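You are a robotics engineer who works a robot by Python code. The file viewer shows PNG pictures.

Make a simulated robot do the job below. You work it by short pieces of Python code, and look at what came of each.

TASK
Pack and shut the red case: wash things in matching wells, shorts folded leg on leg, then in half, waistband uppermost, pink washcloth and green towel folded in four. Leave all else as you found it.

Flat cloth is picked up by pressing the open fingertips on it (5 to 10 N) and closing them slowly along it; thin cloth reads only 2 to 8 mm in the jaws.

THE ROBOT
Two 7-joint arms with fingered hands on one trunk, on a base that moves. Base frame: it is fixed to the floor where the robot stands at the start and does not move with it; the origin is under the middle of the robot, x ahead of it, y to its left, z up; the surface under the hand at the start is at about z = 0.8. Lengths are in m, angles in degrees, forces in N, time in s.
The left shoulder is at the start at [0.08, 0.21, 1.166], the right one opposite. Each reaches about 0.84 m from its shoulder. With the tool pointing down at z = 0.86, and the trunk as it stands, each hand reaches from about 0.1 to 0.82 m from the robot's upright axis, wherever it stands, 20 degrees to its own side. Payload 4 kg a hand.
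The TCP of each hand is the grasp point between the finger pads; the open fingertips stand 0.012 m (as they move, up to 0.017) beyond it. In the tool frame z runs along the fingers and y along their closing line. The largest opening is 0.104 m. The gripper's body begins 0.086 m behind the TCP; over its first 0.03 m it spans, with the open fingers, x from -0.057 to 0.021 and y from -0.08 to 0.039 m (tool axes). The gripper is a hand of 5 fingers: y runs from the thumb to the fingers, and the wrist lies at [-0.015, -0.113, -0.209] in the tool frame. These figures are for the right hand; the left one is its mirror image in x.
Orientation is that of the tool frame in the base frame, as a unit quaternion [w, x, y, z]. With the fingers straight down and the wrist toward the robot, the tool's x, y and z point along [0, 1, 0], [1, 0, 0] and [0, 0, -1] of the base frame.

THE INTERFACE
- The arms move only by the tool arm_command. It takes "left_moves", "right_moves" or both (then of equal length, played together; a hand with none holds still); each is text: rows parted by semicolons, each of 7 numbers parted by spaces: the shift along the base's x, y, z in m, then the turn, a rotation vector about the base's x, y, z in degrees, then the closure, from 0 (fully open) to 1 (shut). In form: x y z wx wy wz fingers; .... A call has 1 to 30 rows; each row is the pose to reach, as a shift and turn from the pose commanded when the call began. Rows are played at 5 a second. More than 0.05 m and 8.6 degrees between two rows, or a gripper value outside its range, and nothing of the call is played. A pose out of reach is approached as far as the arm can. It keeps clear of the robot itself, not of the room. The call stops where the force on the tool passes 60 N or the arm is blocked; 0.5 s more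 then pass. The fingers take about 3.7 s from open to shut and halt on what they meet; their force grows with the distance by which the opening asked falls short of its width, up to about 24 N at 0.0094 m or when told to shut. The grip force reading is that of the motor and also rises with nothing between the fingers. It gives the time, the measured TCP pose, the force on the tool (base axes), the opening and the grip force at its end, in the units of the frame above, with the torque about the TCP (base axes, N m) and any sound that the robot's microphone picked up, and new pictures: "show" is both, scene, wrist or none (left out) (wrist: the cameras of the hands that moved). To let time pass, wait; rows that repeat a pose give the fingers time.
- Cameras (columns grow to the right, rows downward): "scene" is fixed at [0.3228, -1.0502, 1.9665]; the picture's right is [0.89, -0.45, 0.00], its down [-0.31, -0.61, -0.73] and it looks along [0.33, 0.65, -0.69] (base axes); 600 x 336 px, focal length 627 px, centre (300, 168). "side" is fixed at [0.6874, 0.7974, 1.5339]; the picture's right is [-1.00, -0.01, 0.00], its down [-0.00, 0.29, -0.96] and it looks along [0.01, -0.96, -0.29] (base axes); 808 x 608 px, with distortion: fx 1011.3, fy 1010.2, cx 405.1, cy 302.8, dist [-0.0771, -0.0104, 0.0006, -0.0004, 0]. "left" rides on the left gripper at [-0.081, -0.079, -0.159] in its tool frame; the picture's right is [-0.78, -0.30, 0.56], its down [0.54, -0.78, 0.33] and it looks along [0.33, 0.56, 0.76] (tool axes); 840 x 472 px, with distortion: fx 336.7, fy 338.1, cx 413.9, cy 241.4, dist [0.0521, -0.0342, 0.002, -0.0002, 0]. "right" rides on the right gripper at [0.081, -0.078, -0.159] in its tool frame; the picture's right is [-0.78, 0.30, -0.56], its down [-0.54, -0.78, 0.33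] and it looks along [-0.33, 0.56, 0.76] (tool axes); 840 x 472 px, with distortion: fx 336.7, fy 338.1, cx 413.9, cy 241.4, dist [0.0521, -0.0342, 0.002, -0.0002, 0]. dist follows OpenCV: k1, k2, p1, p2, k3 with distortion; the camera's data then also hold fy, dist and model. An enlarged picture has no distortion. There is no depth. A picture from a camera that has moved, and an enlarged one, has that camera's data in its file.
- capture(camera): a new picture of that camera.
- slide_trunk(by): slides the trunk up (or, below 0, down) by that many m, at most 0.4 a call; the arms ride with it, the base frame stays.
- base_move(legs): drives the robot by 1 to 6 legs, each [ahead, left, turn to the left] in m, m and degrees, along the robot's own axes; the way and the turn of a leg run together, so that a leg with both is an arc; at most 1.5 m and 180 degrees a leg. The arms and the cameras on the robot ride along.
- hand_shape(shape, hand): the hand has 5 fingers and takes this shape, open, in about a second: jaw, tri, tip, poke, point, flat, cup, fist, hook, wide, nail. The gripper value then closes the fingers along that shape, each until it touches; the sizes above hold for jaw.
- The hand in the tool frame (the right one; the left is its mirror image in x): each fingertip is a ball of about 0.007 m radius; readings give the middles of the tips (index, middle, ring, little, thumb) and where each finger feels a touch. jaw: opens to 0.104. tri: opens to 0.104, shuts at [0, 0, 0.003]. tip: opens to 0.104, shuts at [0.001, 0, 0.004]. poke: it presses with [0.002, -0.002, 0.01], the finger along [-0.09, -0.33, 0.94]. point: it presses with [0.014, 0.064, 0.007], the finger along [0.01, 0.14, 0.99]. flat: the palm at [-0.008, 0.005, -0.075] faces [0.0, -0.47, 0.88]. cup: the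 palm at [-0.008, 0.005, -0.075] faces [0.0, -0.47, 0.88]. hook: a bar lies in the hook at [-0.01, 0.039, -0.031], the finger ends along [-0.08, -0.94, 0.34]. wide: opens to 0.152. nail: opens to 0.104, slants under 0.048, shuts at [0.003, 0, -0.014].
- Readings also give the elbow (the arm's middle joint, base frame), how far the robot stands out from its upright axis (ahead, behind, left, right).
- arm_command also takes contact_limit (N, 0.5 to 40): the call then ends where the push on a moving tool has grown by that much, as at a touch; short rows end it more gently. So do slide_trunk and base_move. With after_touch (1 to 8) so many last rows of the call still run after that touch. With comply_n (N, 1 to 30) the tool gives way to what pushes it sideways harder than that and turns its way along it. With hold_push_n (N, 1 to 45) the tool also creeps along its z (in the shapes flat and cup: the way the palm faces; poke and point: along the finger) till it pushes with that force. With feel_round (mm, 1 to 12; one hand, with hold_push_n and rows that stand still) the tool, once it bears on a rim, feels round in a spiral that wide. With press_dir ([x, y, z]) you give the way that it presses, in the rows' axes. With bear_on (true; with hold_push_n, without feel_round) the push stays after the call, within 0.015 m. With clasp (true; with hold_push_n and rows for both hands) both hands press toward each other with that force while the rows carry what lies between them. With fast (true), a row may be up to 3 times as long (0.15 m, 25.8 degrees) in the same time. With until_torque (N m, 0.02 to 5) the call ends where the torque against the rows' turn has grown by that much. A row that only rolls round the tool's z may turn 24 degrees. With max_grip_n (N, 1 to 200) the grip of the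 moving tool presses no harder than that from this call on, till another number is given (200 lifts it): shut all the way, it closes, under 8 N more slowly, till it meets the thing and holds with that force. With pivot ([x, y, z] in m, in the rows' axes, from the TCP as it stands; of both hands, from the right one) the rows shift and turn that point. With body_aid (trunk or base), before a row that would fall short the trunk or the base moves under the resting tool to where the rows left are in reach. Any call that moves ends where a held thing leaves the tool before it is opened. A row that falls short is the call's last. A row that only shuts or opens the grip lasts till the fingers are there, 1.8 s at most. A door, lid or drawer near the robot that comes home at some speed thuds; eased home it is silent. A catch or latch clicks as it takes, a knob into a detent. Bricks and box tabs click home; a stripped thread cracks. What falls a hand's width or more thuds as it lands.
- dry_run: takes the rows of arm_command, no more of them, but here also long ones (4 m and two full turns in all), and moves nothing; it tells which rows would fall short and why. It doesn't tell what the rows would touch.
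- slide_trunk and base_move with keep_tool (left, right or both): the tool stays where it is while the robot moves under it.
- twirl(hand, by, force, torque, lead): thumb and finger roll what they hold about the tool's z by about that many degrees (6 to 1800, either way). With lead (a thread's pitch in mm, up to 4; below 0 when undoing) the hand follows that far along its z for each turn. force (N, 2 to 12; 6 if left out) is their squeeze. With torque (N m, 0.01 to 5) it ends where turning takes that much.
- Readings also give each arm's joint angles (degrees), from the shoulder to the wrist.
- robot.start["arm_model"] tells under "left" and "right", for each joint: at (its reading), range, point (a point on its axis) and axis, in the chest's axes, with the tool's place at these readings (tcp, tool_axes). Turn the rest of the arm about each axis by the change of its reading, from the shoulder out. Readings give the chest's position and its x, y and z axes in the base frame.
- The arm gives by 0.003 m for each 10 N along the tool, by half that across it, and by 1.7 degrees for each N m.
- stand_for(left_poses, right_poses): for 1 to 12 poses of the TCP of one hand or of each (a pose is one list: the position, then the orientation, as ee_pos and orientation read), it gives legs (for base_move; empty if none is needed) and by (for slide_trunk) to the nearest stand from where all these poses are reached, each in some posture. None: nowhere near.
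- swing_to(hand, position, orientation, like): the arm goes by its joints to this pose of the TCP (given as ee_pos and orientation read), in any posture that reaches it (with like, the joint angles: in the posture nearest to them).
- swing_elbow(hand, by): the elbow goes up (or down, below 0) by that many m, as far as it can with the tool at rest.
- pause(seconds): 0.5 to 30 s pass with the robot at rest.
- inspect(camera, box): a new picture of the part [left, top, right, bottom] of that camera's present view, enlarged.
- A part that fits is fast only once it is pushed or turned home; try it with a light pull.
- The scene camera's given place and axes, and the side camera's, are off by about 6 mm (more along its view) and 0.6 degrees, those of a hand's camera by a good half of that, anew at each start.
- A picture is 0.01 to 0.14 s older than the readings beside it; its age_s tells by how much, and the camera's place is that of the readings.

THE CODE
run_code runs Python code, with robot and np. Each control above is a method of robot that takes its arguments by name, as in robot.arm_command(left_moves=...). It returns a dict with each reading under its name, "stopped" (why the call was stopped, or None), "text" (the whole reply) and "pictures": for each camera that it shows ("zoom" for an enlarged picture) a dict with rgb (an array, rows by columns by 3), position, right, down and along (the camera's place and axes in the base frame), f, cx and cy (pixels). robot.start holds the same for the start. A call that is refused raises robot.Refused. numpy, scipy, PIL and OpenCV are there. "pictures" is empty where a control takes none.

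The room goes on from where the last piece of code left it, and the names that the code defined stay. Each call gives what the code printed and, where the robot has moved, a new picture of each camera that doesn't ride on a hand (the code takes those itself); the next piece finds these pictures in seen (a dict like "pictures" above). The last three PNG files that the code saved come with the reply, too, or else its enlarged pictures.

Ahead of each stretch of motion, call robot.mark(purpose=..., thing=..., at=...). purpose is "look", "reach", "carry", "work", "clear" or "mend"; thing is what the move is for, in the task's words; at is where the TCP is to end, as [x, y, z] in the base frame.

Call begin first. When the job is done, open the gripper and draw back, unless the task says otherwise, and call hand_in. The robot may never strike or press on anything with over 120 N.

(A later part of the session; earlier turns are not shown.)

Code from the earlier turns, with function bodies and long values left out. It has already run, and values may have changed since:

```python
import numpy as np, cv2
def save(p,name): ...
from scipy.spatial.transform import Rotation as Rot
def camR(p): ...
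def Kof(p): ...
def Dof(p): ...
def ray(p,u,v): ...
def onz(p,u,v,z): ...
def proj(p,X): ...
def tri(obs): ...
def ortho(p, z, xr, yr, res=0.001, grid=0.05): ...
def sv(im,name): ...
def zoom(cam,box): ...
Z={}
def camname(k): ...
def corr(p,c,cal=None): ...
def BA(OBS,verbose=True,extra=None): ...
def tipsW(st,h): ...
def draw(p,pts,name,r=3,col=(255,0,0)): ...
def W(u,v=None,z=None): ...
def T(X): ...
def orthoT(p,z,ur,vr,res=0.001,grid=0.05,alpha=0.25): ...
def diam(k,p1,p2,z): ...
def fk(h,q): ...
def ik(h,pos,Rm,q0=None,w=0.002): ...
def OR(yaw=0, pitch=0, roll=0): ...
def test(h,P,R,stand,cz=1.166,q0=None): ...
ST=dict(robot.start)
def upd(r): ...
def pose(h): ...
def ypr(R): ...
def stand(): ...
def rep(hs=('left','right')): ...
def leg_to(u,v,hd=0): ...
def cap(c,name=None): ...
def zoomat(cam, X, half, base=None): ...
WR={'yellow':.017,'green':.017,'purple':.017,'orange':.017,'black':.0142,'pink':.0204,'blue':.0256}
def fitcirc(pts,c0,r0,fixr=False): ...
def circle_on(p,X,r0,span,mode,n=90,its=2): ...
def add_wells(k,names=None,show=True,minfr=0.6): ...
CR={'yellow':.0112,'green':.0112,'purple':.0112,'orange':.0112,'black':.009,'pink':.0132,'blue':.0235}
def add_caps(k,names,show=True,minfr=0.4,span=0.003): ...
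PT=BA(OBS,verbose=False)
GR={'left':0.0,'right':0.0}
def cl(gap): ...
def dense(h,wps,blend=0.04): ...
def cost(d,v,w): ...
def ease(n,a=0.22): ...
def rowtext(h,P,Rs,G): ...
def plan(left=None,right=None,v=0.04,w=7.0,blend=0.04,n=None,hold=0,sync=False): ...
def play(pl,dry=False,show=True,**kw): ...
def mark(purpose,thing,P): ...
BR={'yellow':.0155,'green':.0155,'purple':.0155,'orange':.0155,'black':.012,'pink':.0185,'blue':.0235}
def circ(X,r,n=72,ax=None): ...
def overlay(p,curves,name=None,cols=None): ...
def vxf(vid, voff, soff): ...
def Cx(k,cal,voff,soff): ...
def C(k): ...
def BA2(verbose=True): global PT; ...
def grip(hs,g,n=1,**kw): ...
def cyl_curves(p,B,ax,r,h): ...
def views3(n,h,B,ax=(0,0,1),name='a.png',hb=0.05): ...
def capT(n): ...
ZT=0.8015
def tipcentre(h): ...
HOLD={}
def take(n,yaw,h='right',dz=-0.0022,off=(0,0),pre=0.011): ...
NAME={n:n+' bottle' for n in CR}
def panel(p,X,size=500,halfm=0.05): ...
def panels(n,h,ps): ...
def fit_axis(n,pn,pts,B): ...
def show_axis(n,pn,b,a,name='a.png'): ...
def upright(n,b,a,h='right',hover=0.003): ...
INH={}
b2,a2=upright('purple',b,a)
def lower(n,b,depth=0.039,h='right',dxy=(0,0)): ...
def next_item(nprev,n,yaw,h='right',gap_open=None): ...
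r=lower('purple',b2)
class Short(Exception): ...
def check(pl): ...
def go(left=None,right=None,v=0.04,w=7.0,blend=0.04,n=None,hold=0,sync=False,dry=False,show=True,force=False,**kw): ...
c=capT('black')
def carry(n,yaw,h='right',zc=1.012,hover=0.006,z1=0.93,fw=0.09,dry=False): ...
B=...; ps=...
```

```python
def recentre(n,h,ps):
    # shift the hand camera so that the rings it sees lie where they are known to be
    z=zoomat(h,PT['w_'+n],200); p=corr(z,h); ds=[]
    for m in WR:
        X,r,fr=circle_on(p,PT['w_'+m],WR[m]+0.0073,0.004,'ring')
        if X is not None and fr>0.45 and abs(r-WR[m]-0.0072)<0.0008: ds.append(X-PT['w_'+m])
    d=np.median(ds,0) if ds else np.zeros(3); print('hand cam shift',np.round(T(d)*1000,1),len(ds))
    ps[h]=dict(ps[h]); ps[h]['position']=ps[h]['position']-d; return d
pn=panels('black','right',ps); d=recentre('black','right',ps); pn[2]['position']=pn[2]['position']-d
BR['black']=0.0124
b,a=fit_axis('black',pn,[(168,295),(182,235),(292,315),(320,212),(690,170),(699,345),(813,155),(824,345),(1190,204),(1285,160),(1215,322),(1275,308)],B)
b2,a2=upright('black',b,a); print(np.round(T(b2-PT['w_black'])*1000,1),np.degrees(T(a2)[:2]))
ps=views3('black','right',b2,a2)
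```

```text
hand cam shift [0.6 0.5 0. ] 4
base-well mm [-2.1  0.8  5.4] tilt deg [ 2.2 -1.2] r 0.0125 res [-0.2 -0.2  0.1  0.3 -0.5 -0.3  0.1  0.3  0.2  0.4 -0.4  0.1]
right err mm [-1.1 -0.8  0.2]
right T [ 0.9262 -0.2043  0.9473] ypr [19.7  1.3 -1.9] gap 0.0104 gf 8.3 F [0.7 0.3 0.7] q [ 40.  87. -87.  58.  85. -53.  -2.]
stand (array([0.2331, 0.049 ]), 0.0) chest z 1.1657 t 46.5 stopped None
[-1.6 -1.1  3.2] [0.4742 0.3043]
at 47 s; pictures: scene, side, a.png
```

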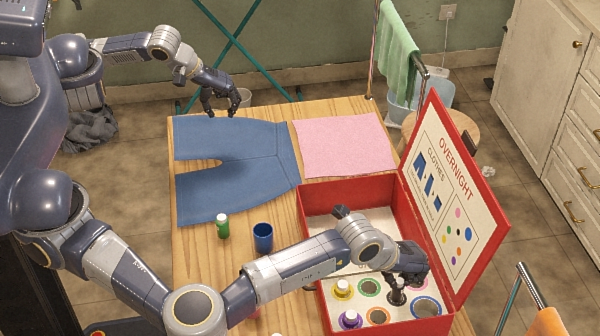

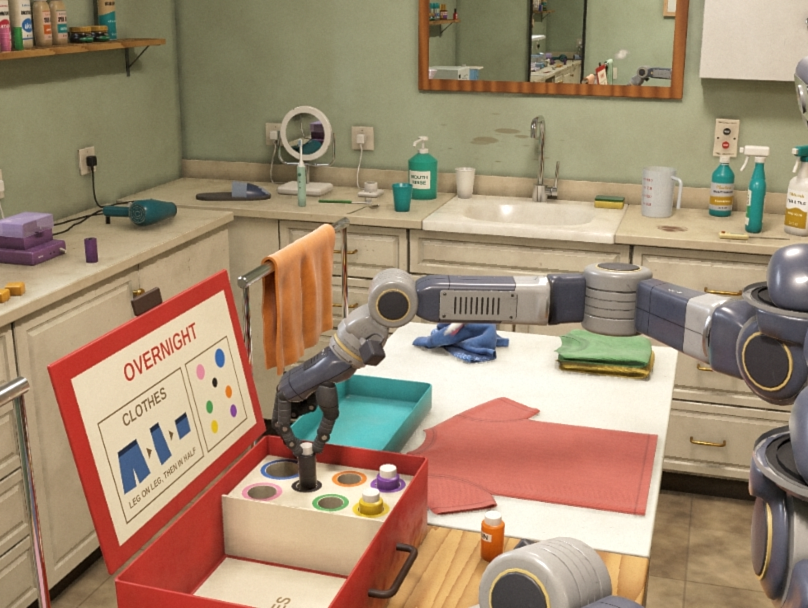

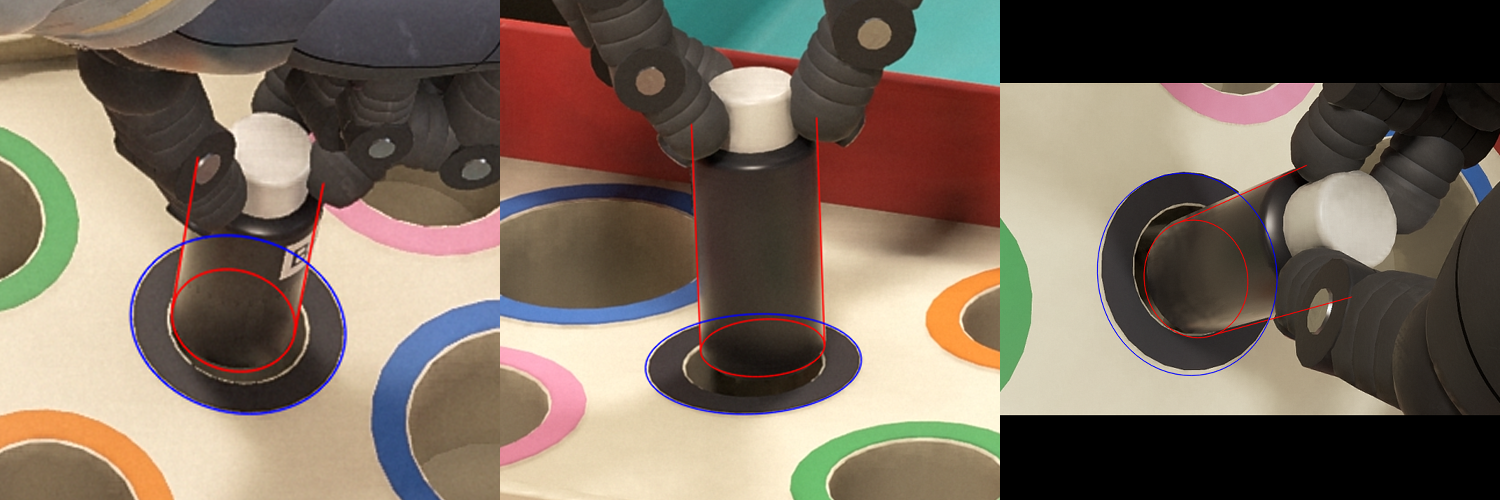

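```python
r=lower('black',b2,depth=0.035,dxy=(-0.0004,-0.0003))
ps=views3('black','right',b2-[0,0,0.038],a2,name='a.png')
p,_=pose('right'); print('bottom z',p[2]-HOLD['black'])
if p[2]-HOLD['black']<0.865:
    pz=next_item('black','blue',30)
```

```text
right err mm [ 0.7  0.5 -0.4]
right T [ 0.9281 -0.203   0.9087] ypr [19.9  1.7 -2.2] gap 0.0104 gf 9.1 F [-0.8  0.8  0.8] q [ 40.  83. -89.  57.  84. -48.  -3.]
stand (array([0.2331, 0.049 ]), 0.0) chest z 1.1647 t 48.5 stopped None
bottom z 0.8512
right gap 0.0248 gf 0.0 t 50.0 []
right err mm [-0.2  0.6 -0.1]
right T [0.6805 0.049  0.8854] ypr [29.9 -0.2  0. ] gap 0.066 gf 0.2 F [-0.8  0.3  1.3] q [  29.   86. -102.  110.   48.  -60.   65.]
stand (array([0.2331, 0.049 ]), 0.0) chest z 1.1619 t 53.3 stopped None
at 53 s; pictures: scene, side, a.png, b.png
```

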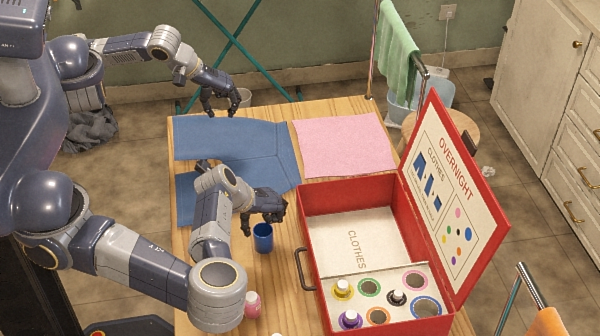

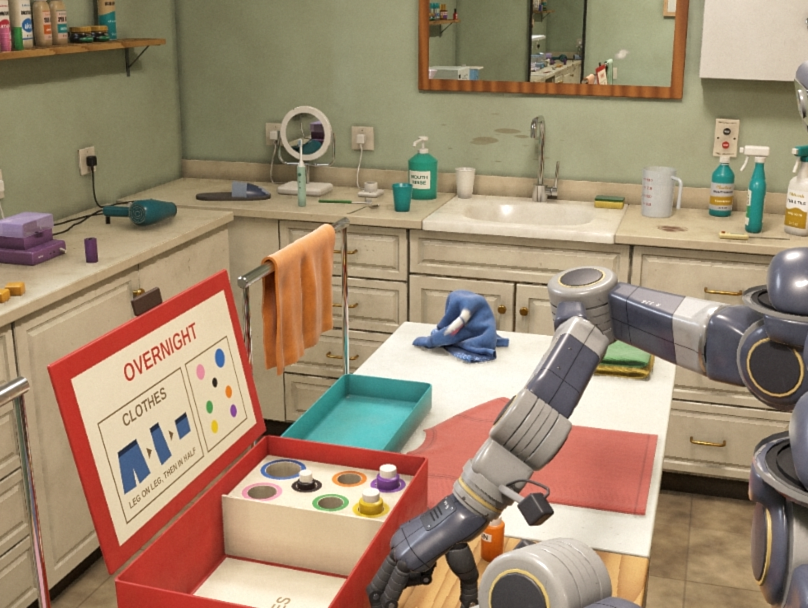

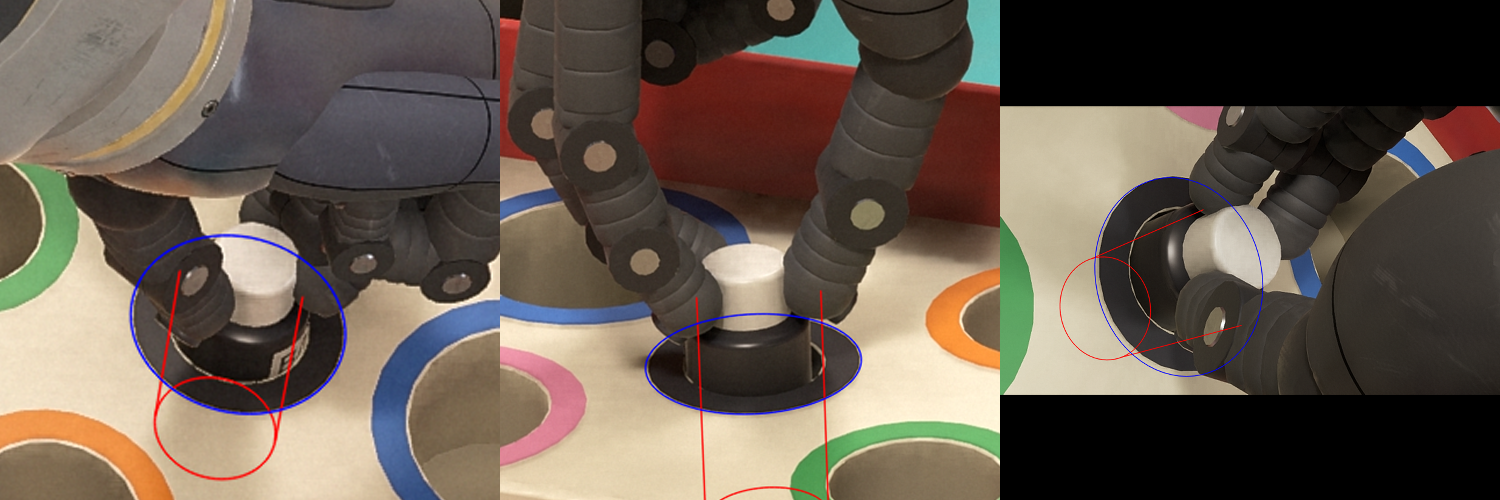

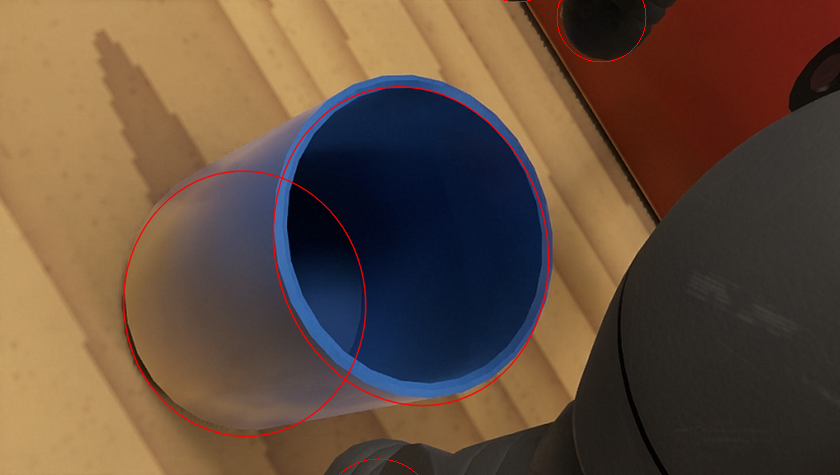

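```python
c=T(onz(pz,414,236,0.8635)); print(c,capT('blue')); c=(c*2+capT('blue'))/3
R=OR(30); G=c+R@[0,-0.0207,0]+[0,0,-0.004]
mark('reach','blue cup',G)
go(right=[(G+[0,0,0.02],R,cl(0.024)),(G,R,cl(0.020))],v=0.012,blend=0.008)
grip('right',1.0,max_grip_n=14)
p,R=pose('right'); HOLD['blue']=p[2]-ZT; print(ST['right_fingertips'])
Z['R10']=zoomat('right',W(p),100)
INH['blue']=(R.T@(np.array([c[0],c[1],ZT])-p),np.array([0,0,-1.0])); print(INH['blue'])
```

```text
[0.6803 0.0493 0.8635] [0.6807 0.0484 0.8635]
right err mm [-0.8 -0.   0. ]
right T [0.6617 0.0386 0.8595] ypr [30.  -0.1  0.1] gap 0.0196 gf 0.0 F [-1.7 -1.1  0.6] q [  32.   82. -107.  113.   40.  -59.   68.]
stand (array([0.2331, 0.049 ]), 0.0) chest z 1.1663 t 55.6 stopped None
right gap 0.0028 gf 14.1 t 57.3 ['right_touch: [[0.0115, 0.0019, 0.0028], [-0.0112, 0.0032, 0.0028], -, -, [0.0002, -0.0029, 0.0032]]']
[[0.0077, 0.0062, 0.0033], [-0.008, 0.0073, 0.0033], [-0.0252, -0.0073, -0.0602], [-0.0367, -0.0079, -0.0658], [0.0007, -0.0078, 0.0024]]
(array([-0.0002,  0.0211,  0.0584]), array([ 0.,  0., -1.]))
at 57 s; pictures: scene, side, 159_zoom.png
```

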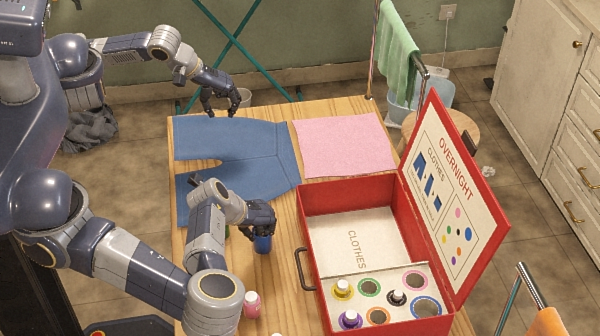

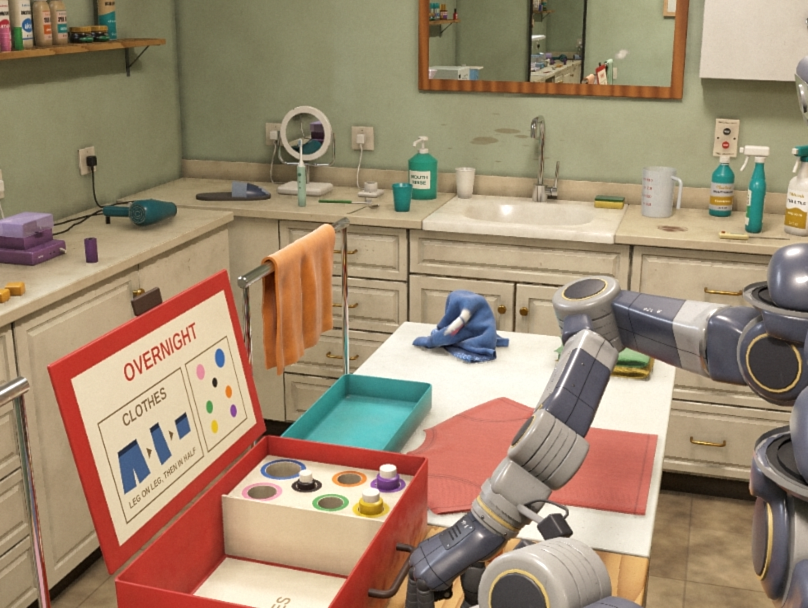

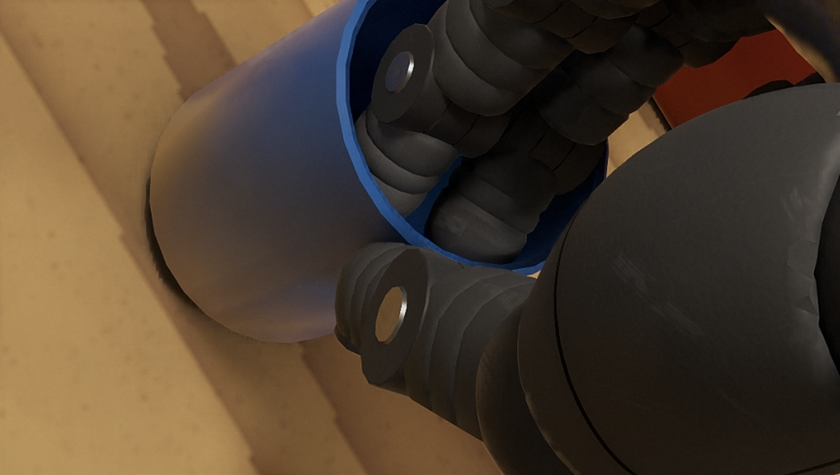

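```python
def carry2(n,R,h='right',zc=1.008,hover=0.008,z1=0.94,fw=0.05):
    p,R0=pose(h); w=T(PT['w_'+n]); H=w+[0,0,hover]-R@INH[n][0]
    d=H-p; d[2]=0; d/=np.linalg.norm(d)
    mark('carry',NAME[n],H-[0,0,0.04])
    go(**{h:[(np.array([p[0],p[1],z1])+d*0.005,R0),(np.array([p[0],p[1],zc])+d*fw,None),([H[0],H[1],zc],R),(H,None)]},blend=0.03)
    p,R=pose(h); B=W(p+R@INH[n][0]); a=W(R@INH[n][1]); print('pred base - well mm',np.round(T(B-PT['w_'+n])*1000,1))
    return B,a
B,a=carry2('blue',OR(15)); ps=views3('blue','right',B,a)
```

```text
right err mm [ 0.2 -0.4 -0.4]
right T [ 0.9575 -0.2449  0.9526] ypr [15.4  0.  -0.2] gap 0.002 gf 14.0 F [-1.7  1.4  0.1] q [ 35.  88. -84.  41.  90. -56. -11.]
stand (array([0.2331, 0.049 ]), 0.0) chest z 1.1647 t 61.3 stopped None
pred base - well mm [ 0.2 -0.4  7.6]
at 61 s; pictures: scene, side, a.png
```

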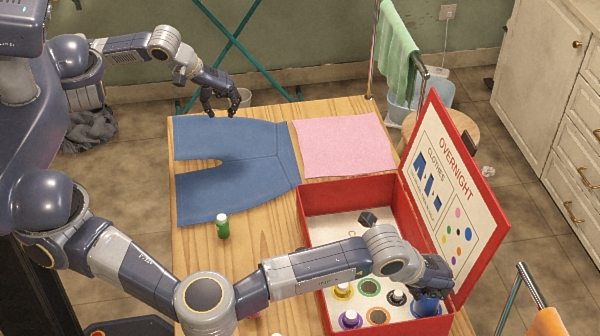

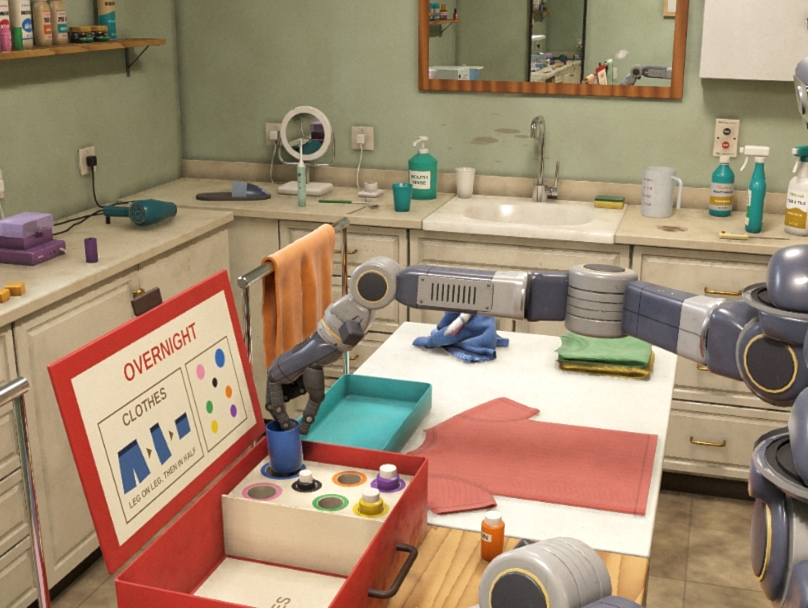

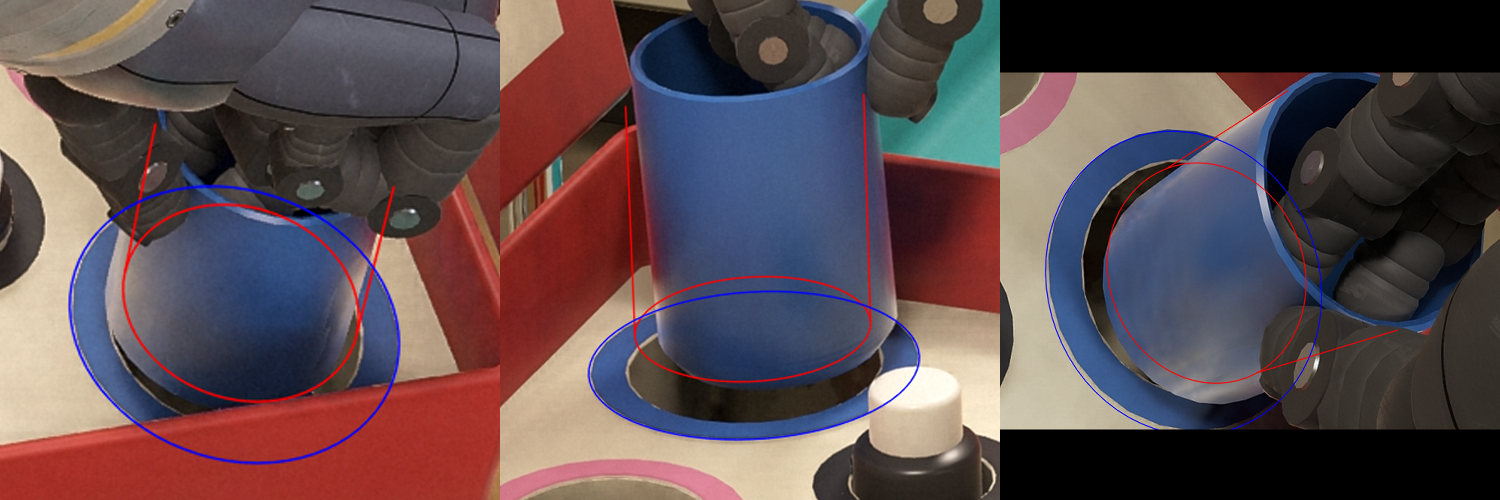

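```python
pn=panels('blue','right',ps); d=recentre('blue','right',ps); pn[2]['position']=pn[2]['position']-d
BR['blue']=0.024
b,a=fit_axis('blue',pn,[(107,285),(119,232),(348,325),(378,240),(634,100),(658,320),(880,130),(897,320),(1150,187),(1275,105),(1240,401)],B)
def upright(n,b,a,h='right',hover=0.003):
    p,R=pose(h); bT=T(b); aT=T(a); w=T(PT['w_'+n])
    dR=Rot.align_vectors([[0,0,1]],[aT])[0].as_matrix()
    P=w+[0,0,hover]+dR@(p-bT); R2=dR@R
    INH[n]=(R.T@(bT-p),R.T@aT)
    go(**{h:[(P,R2)]},v=0.006,w=3.5)
    p,R=pose(h); b2,a2=W(p+R@INH[n][0]),W(R@INH[n][1]); print('now',np.round(T(b2-PT['w_'+n])*1000,1),np.degrees(T(a2)[:2])); return b2,a2
b2,a2=upright('blue',b,a,hover=0.004)
ps=views3('blue','right',b2,a2)
```

```text
hand cam shift [0.6 0.3 0. ] 4
base-well mm [-4.2 -2.7  7.6] tilt deg [3.2 0.5] r 0.0239 res [-0.5  0.1 -0.1  0.2 -0.  -0.4  0.   0.   0.5  0.1  0. ]
right err mm [ 0.2  0.6 -0.1]
right T [ 0.9587 -0.2422  0.9478] ypr [15.4  3.2 -0.2] gap 0.002 gf 14.2 F [-0.4  1.3  2. ] q [ 37.  86. -84.  45.  89. -52.  -9.]
stand (array([0.2331, 0.049 ]), 0.0) chest z 1.1647 t 62.2 stopped None
now [0.  0.9 3.8] [ 0.1859 -0.309 ]
at 62 s; pictures: scene, side, a.png
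```

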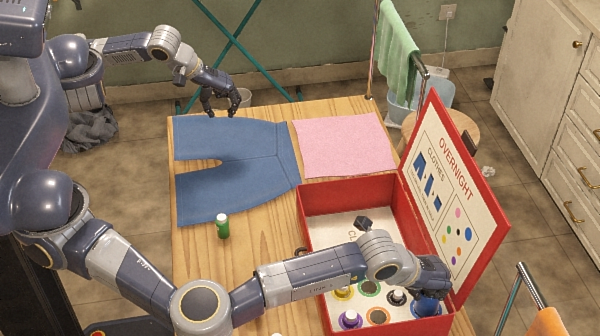

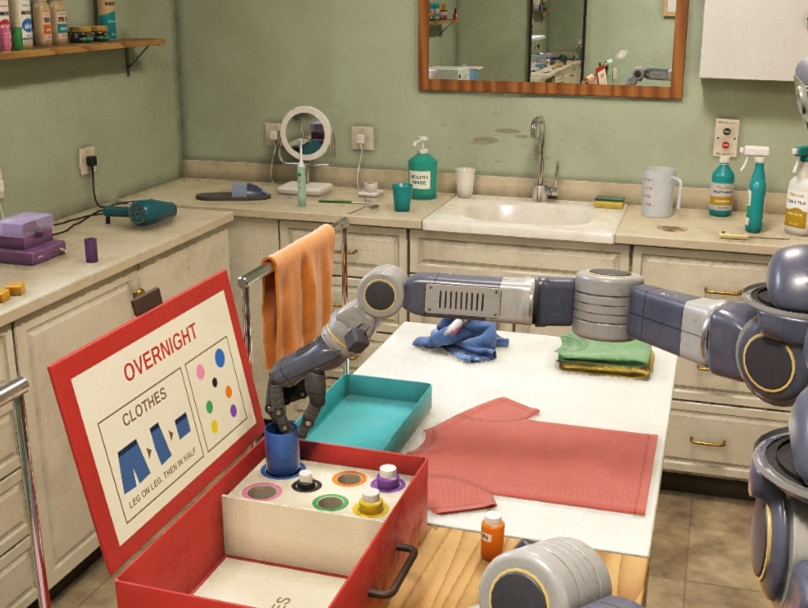

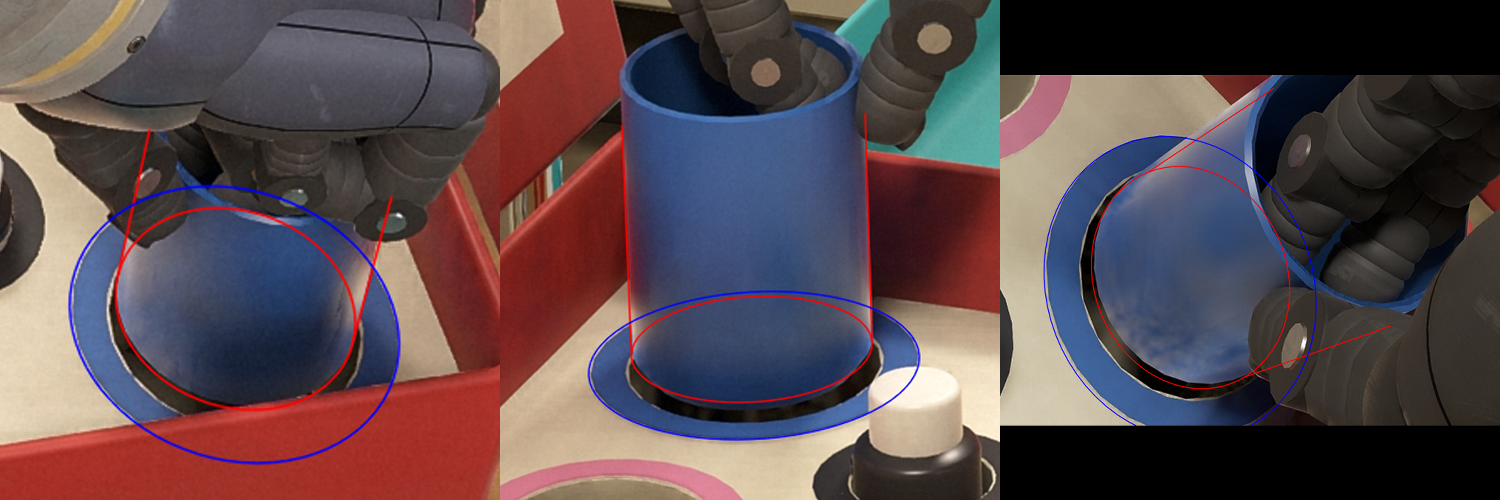

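```python
r=lower('blue',b2,depth=0.038,dxy=(0,0.0002))
p,_=pose('right'); print('bottom z',p[2]-HOLD['blue'])
def next_item(nprev,n,yaw,h='right',gap_open=None,back=0.0):
    p,R=pose(h); c=capT(n)
    mark('clear',NAME[nprev],p+[0,0,0.05])
    grip(h,cl(gap_open or 2*CR[nprev]+0.007))
    p,R=pose(h); mark('reach',NAME[n],c)
    go(**{h:[(p+[0,0,0.052],R),(np.array([c[0]+0.02,c[1],0.958]),OR(yaw),cl(2*CR[n]+0.018)),(c+[0,0,0.035],None,cl(2*CR[n]+0.016)),(c+[0,0,0.018],None)]},blend=0.03)
    z=zoomat(h,PT['c_'+n],100); X=PT['c_'+n]; pz=corr(z,h)
    im=overlay(pz,[circ(X,CR[n]),circ([X[0],X[1],0.803],BR[n])]); q=dict(pz); q['rgb']=im
    draw(q,list(tipsW(ST,h)),'b.png',0.007); return pz
if p[2]-HOLD['blue']<0.865:
    pz=next_item('blue','pink',15,gap_open=0.015)
```

```text
right err mm [ 0.  -0.8  0.5]
right T [ 0.9587 -0.2437  0.9065] ypr [15.4  3.3 -0.2] gap 0.002 gf 13.7 F [-0.9  0.8  1.4] q [ 37.  81. -84.  44.  86. -48. -11.]
stand (array([0.2331, 0.049 ]), 0.0) chest z 1.1647 t 64.5 stopped None
bottom z 0.8481
right gap 0.0156 gf 0.1 t 66.0 []
right err mm [-0.4  0.1  0.7]
right T [ 0.6323 -0.1281  0.8801] ypr [14.9  0.  -0.2] gap 0.0424 gf 0.0 F [-1.2 -0.1  0.8] q [  71.   81. -108.  129.   40.  -59.   57.]
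stand (array([0.2331, 0.049 ]), 0.0) chest z 1.1655 t 69.3 stopped None
at 69 s; pictures: scene, side, b.png
```

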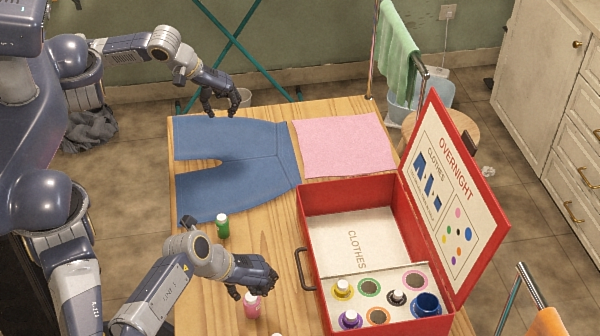

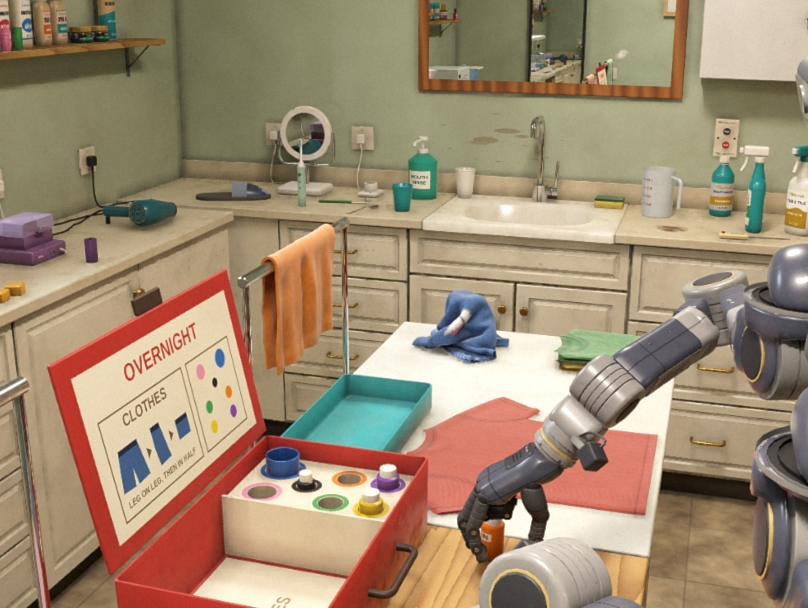

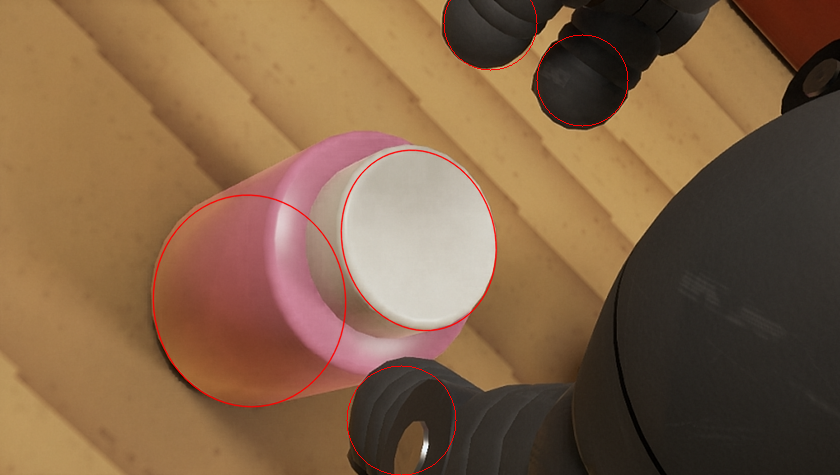

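```python
def take2(n,yaw,dz=0.0003,h='right'):
    take(n,yaw,h=h,dz=dz)
    c,_=tipcentre(h); a=np.array([np.radians(-1.3),np.radians(2.2),-1.0]); a/=np.linalg.norm(a)
    INH[n]=(np.array([c[0],c[1],0.004])-a*(HOLD[n]-0.004),a)
def uprightR(n,yaw):
    R=OR(yaw); return Rot.align_vectors([[0,0,1]],[R@INH[n][1]])[0].as_matrix()@R
BR['pink']=0.019
take2('pink',15)
if ST['right_finger_force']>3:
    B,a=carry2('pink',uprightR('pink',-12),hover=0.005); ps=views3('pink','right',B,a)
```

```text
at [-0.2 -0.3 -0. ]
right gap 0.018 gf 12.3 t 71.7 ['right_touch: [[0.0066, 0.0127, 0.0037], [-0.0053, 0.0116, 0.0085], -, -, [-0.0001, -0.0134, 0.003]]']
tips (array([0.001, 0.   ]), np.float64(0.017933450323973792))
right err mm [ 0.1  0.6 -0.9]
right T [ 0.9774 -0.1676  0.9514] ypr [-11.9   1.8  -1.6] gap 0.018 gf 11.6 F [-0.8  0.3  0.6] q [ 23.  91. -94.  46.  66. -58.  43.]
stand (array([0.2331, 0.049 ]), 0.0) chest z 1.1653 t 75.2 stopped None
pred base - well mm [-0.3  0.3  4.1]
at 75 s; pictures: scene, side, a.png
```

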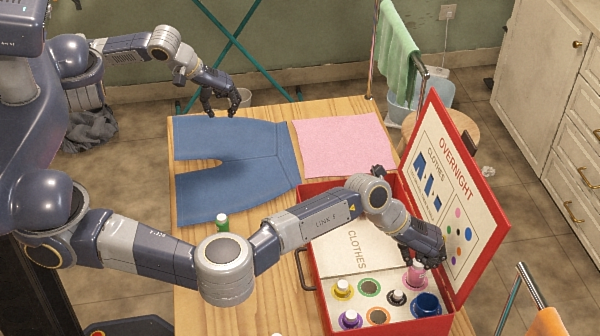

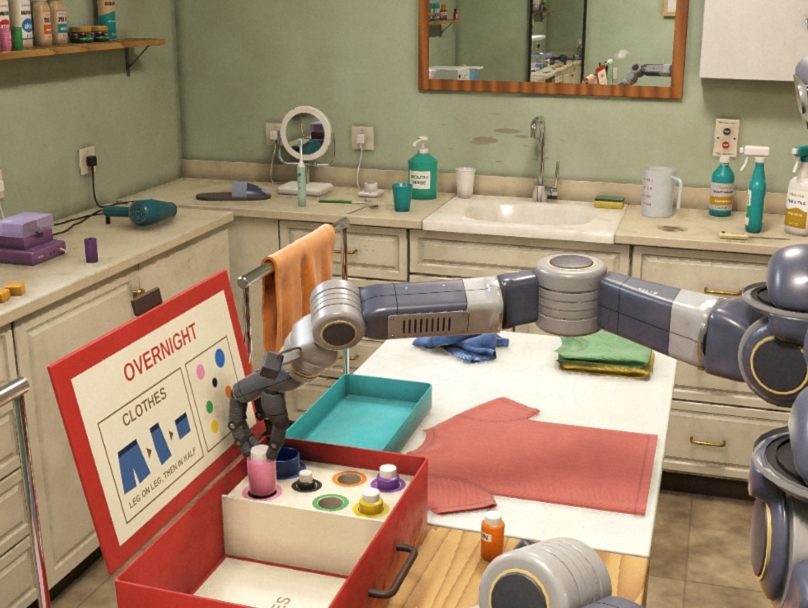

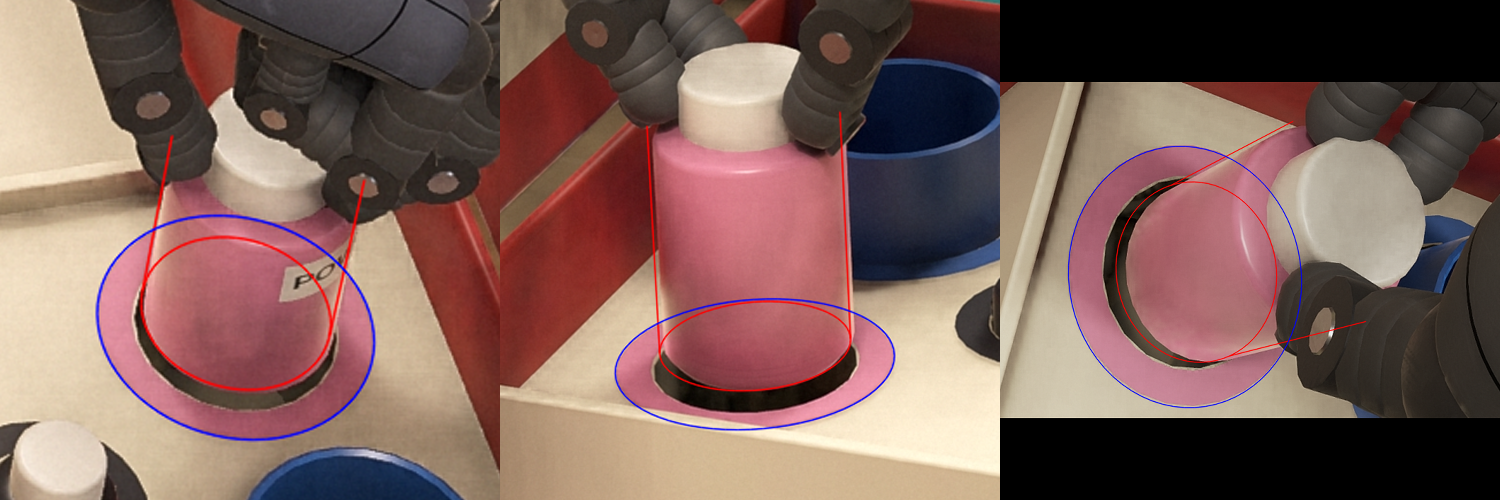

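```python
r=lower('pink',B,depth=0.031,dxy=(0,0.0009))
p,_=pose('right'); print('bottom z',p[2]-HOLD['pink'])
ps=views3('pink','right',B-[0,0,0.035],a)
if p[2]-HOLD['pink']<0.872:
    pz=next_item('pink','green',35,gap_open=0.031)
```

```text
right err mm [-0.3 -0.1  0.8]
right T [ 0.9775 -0.1671  0.9171] ypr [-11.9   2.   -1.6] gap 0.018 gf 12.2 F [-0.9  0.3  1.1] q [ 22.  87. -94.  45.  64. -55.  44.]
stand (array([0.2331, 0.049 ]), 0.0) chest z 1.1653 t 77.0 stopped None
bottom z 0.8564
right gap 0.0304 gf 0.2 t 78.5 ['right_touch: [-, [-0.0057, 0.057, -0.0308], -, -, -]']
right err mm [2.6 0.8 0.2]
right T [0.5928 0.105  0.8827] ypr [35.3 -0.1  0.1] gap 0.0372 gf 0.0 F [-0.1 -0.   0.9] q [  16.   85. -105.  118.   41.  -69.   80.]
stand (array([0.2331, 0.049 ]), 0.0) chest z 1.1671 t 82.6 stopped None
at 83 s; pictures: scene, side, a.png, b.png
```

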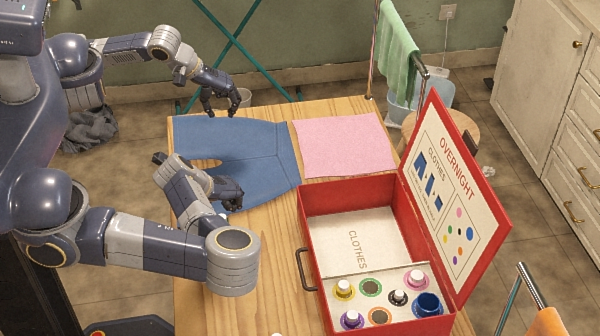

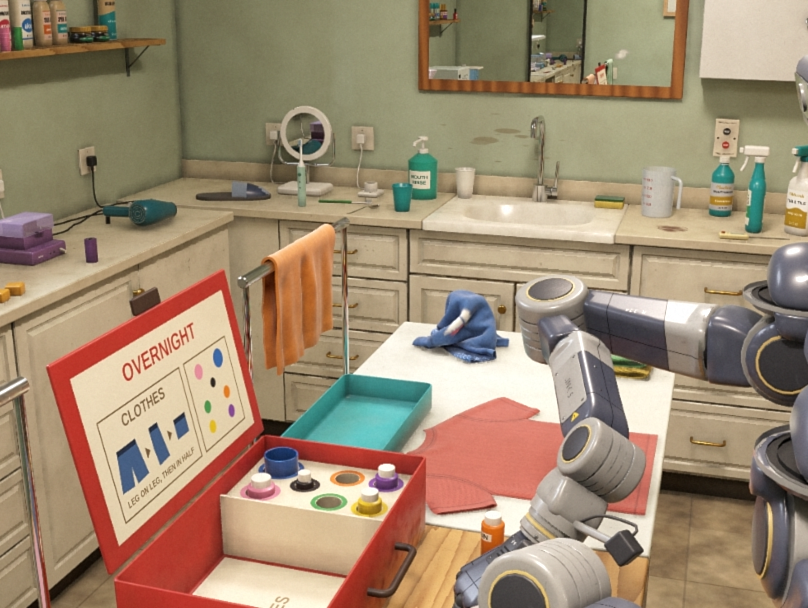

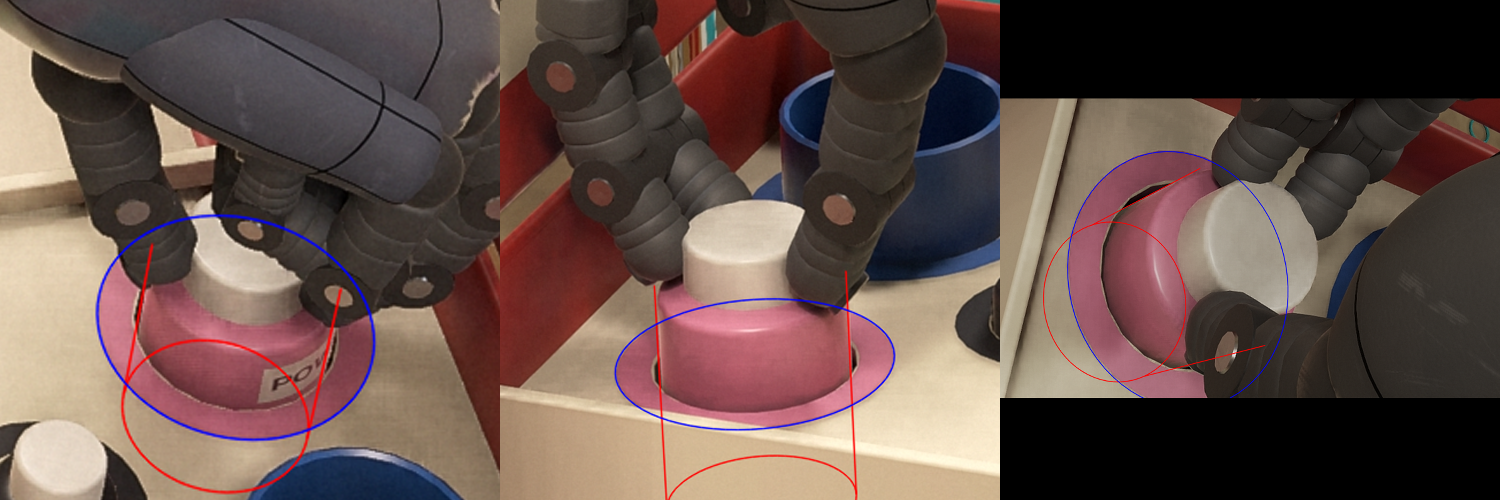

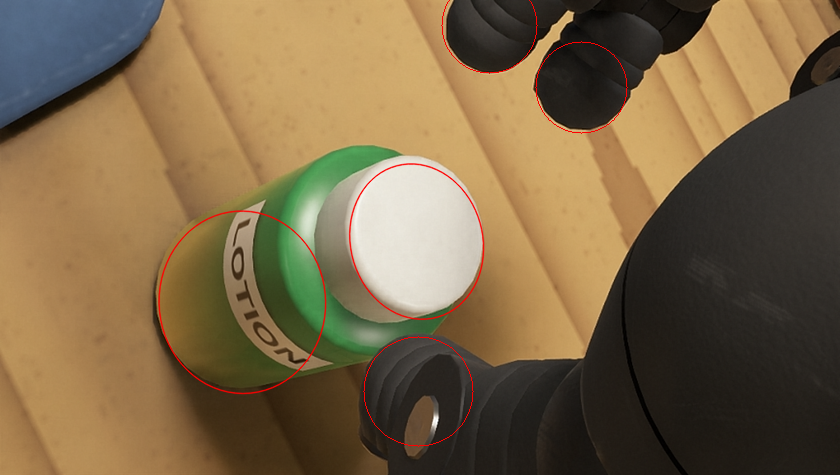

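```python
def remeasure():
    ds={}
    for cam,box in(('scene',[310,255,470,336]),('side',[210,420,450,600])):
        p=corr(zoom(cam,box),cam)
        for m in WR:
            X,r,fr=circle_on(p,PT['w_'+m],WR[m]+0.0073,0.005,'ring',its=3)
            if X is not None:
                print(cam,m,np.round(T(X-PT['w_'+m])*1000,1),round(r-WR[m],4),round(fr,2))
                if fr>0.7: ds.setdefault(m,[]).append(X)
    return {m:np.mean(v,0) for m,v in ds.items()}
nw=remeasure(); print({m:T(x) for m,x in nw.items()})
```

```text
scene yellow [ 2.6 -1.   0. ] 0.0076 0.86
scene green [ 2.6 -0.7  0. ] 0.0076 1.0
scene purple [-0.2  1.1  0. ] 0.004 0.47
scene orange [-0.7  0.7  0. ] 0.0039 0.42
scene black [ 2.8 -0.4  0. ] 0.0069 0.89
scene pink [ 2.6 -0.1  0. ] 0.0071 0.9
scene blue [ 3.2 -0.   0. ] 0.0068 0.48
side yellow [ 2.7 -0.9  0. ] 0.0076 0.69
side green [ 2.7 -0.6  0. ] 0.0076 0.93
side purple [ 3.  -0.9  0. ] 0.0076 0.67
side orange [ 3.  -0.5  0. ] 0.0076 1.0
side black [ 2.9 -0.4  0. ] 0.0069 0.82
side pink [ 2.8 -0.2  0. ] 0.0071 0.59
side blue [ 3.1 -0.1  0. ] 0.0068 0.5
{'yellow': array([ 0.8233, -0.1685,  0.8866]), 'green': array([ 0.8804, -0.1681,  0.8866]), 'black': array([ 0.9296, -0.2038,  0.8866]), 'pink': array([ 0.9803, -0.1675,  0.8866]), 'orange': array([ 0.8808, -0.241 ,  0.8866])}
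at 83 s; pictures: 215_zoom.png, 216_zoom.png
```

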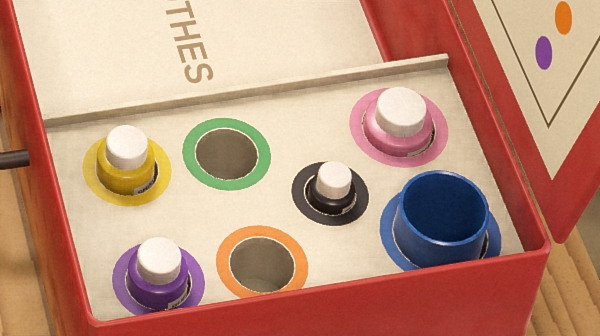

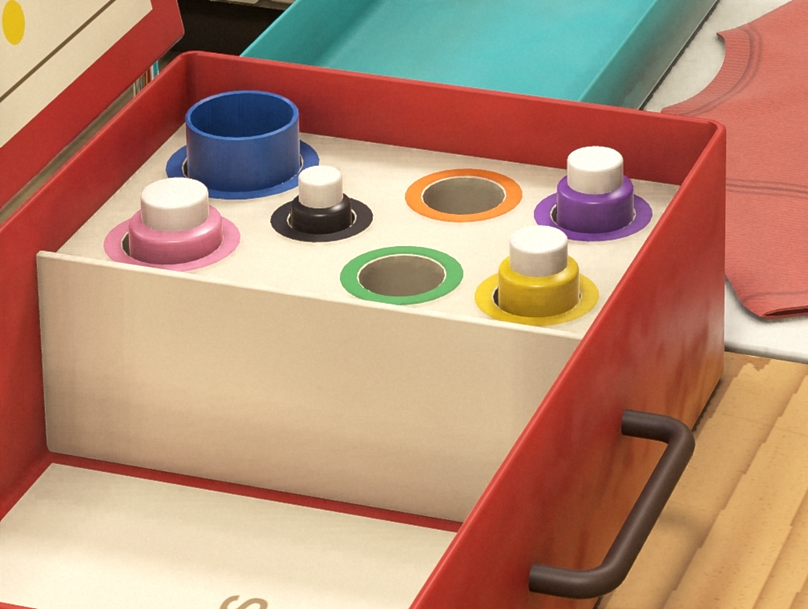

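```python
for m in WR:
    t=T(PT['w_'+m]); PT['w_'+m]=W(t+[0.0027+(-0.1675-t[1])*0.0048,-0.0009+(t[0]-0.82)*0.0048,0])
PT['c_green']=PT['c_green']+W(0.0003,0.0006,0)
take2('green',35)
if ST['right_finger_force']>3:
    B,a=carry2('green',uprightR('green',20),hover=0.005,z1=0.93,fw=0.09); ps=views3('green','right',B,a)
```

```text
at [-0.2 -0.6  0.1]
right gap 0.0144 gf 11.8 t 85.7 ['right_touch: [[0.007, 0.0069, 0.0039], [-0.0039, 0.0051, 0.0085], -, -, [0.0013, -0.0144, 0.003]]']
tips (array([ 0.0028, -0.0033]), np.float64(0.016307072591243504))
right err mm [ 0.5 -0.2 -1.6]
right T [ 0.8848 -0.1698  0.9548] ypr [19.7  2.1 -1.5] gap 0.0132 gf 11.9 F [-0.8  1.1  0.6] q [ 45.  88. -88.  73.  79. -53.  11.]
stand (array([0.2331, 0.049 ]), 0.0) chest z 1.1648 t 89.5 stopped None
pred base - well mm [ 0.4 -0.5  3.4]
at 89 s; pictures: scene, side, a.png
```

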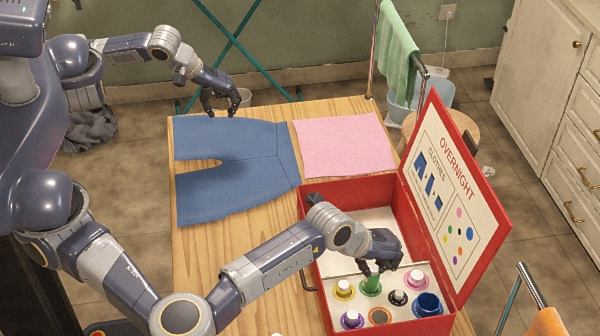

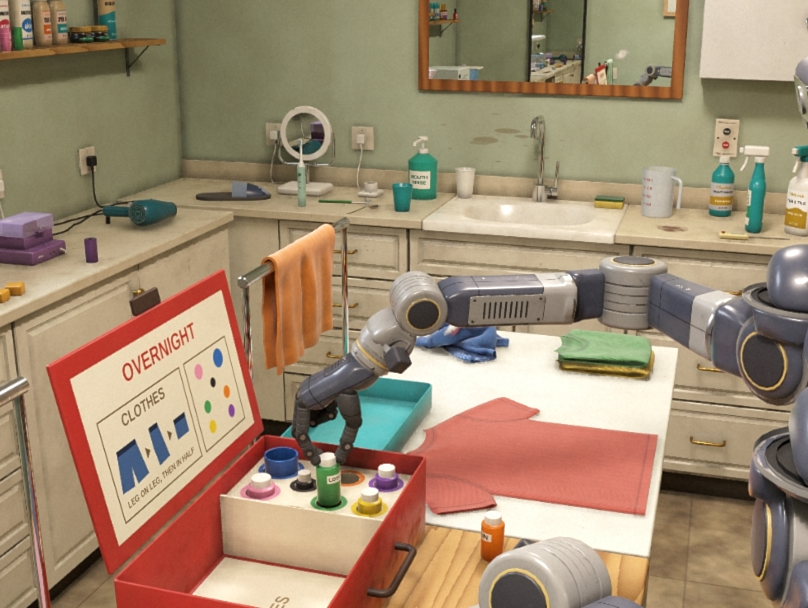

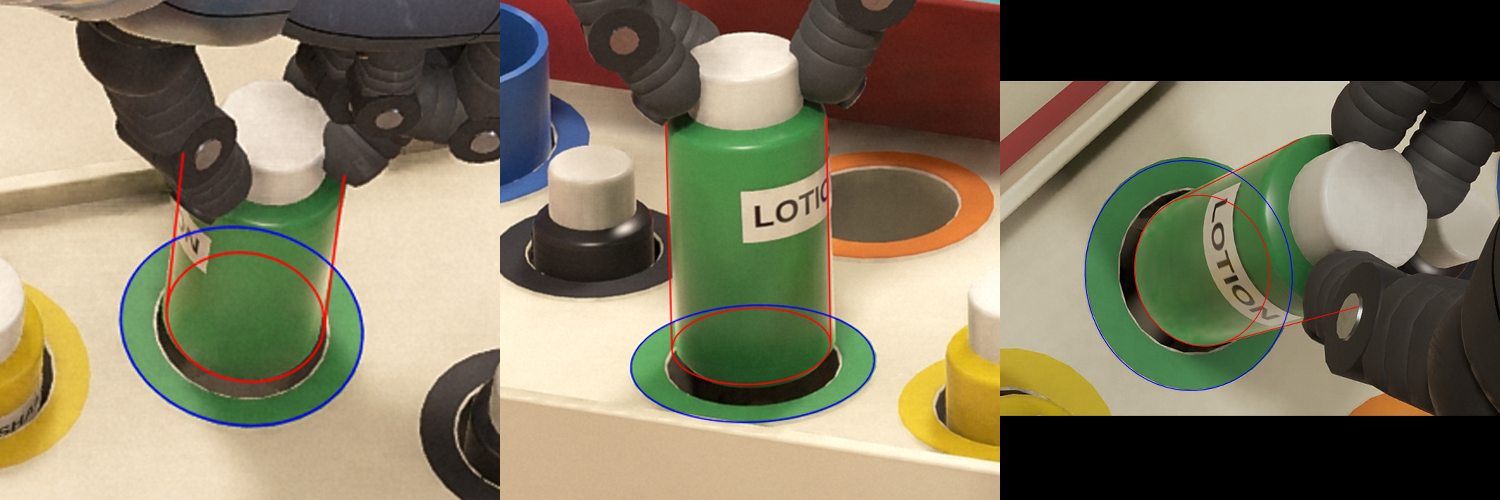

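```python
r=lower('green',B,depth=0.038,dxy=(0.0,0.0))
p,_=pose('right'); print('bottom z',p[2]-HOLD['green'])
if p[2]-HOLD['green']<0.865:
    pz=next_item('green','orange',10,gap_open=0.028)
```

```text
right err mm [ 0.2 -0.8  0.4]
right T [ 0.8845 -0.1701  0.9138] ypr [19.7  2.1 -1.5] gap 0.0128 gf 11.8 F [-1.4  0.5  0.3] q [ 45.  83. -90.  72.  75. -49.  11.]
stand (array([0.2331, 0.049 ]), 0.0) chest z 1.1648 t 91.7 stopped None
bottom z 0.8492
right gap 0.028 gf 0.1 t 93.2 []
right err mm [-0.5  0.   0.4]
right T [ 0.6698 -0.239   0.8833] ypr [10.  -0.1  0.1] gap 0.0368 gf 0.0 F [-1.   0.  -0.2] q [  86.   80. -102.  117.   58.  -51.   30.]
stand (array([0.2331, 0.049 ]), 0.0) chest z 1.1648 t 95.7 stopped None
at 96 s; pictures: scene, side, b.png
```

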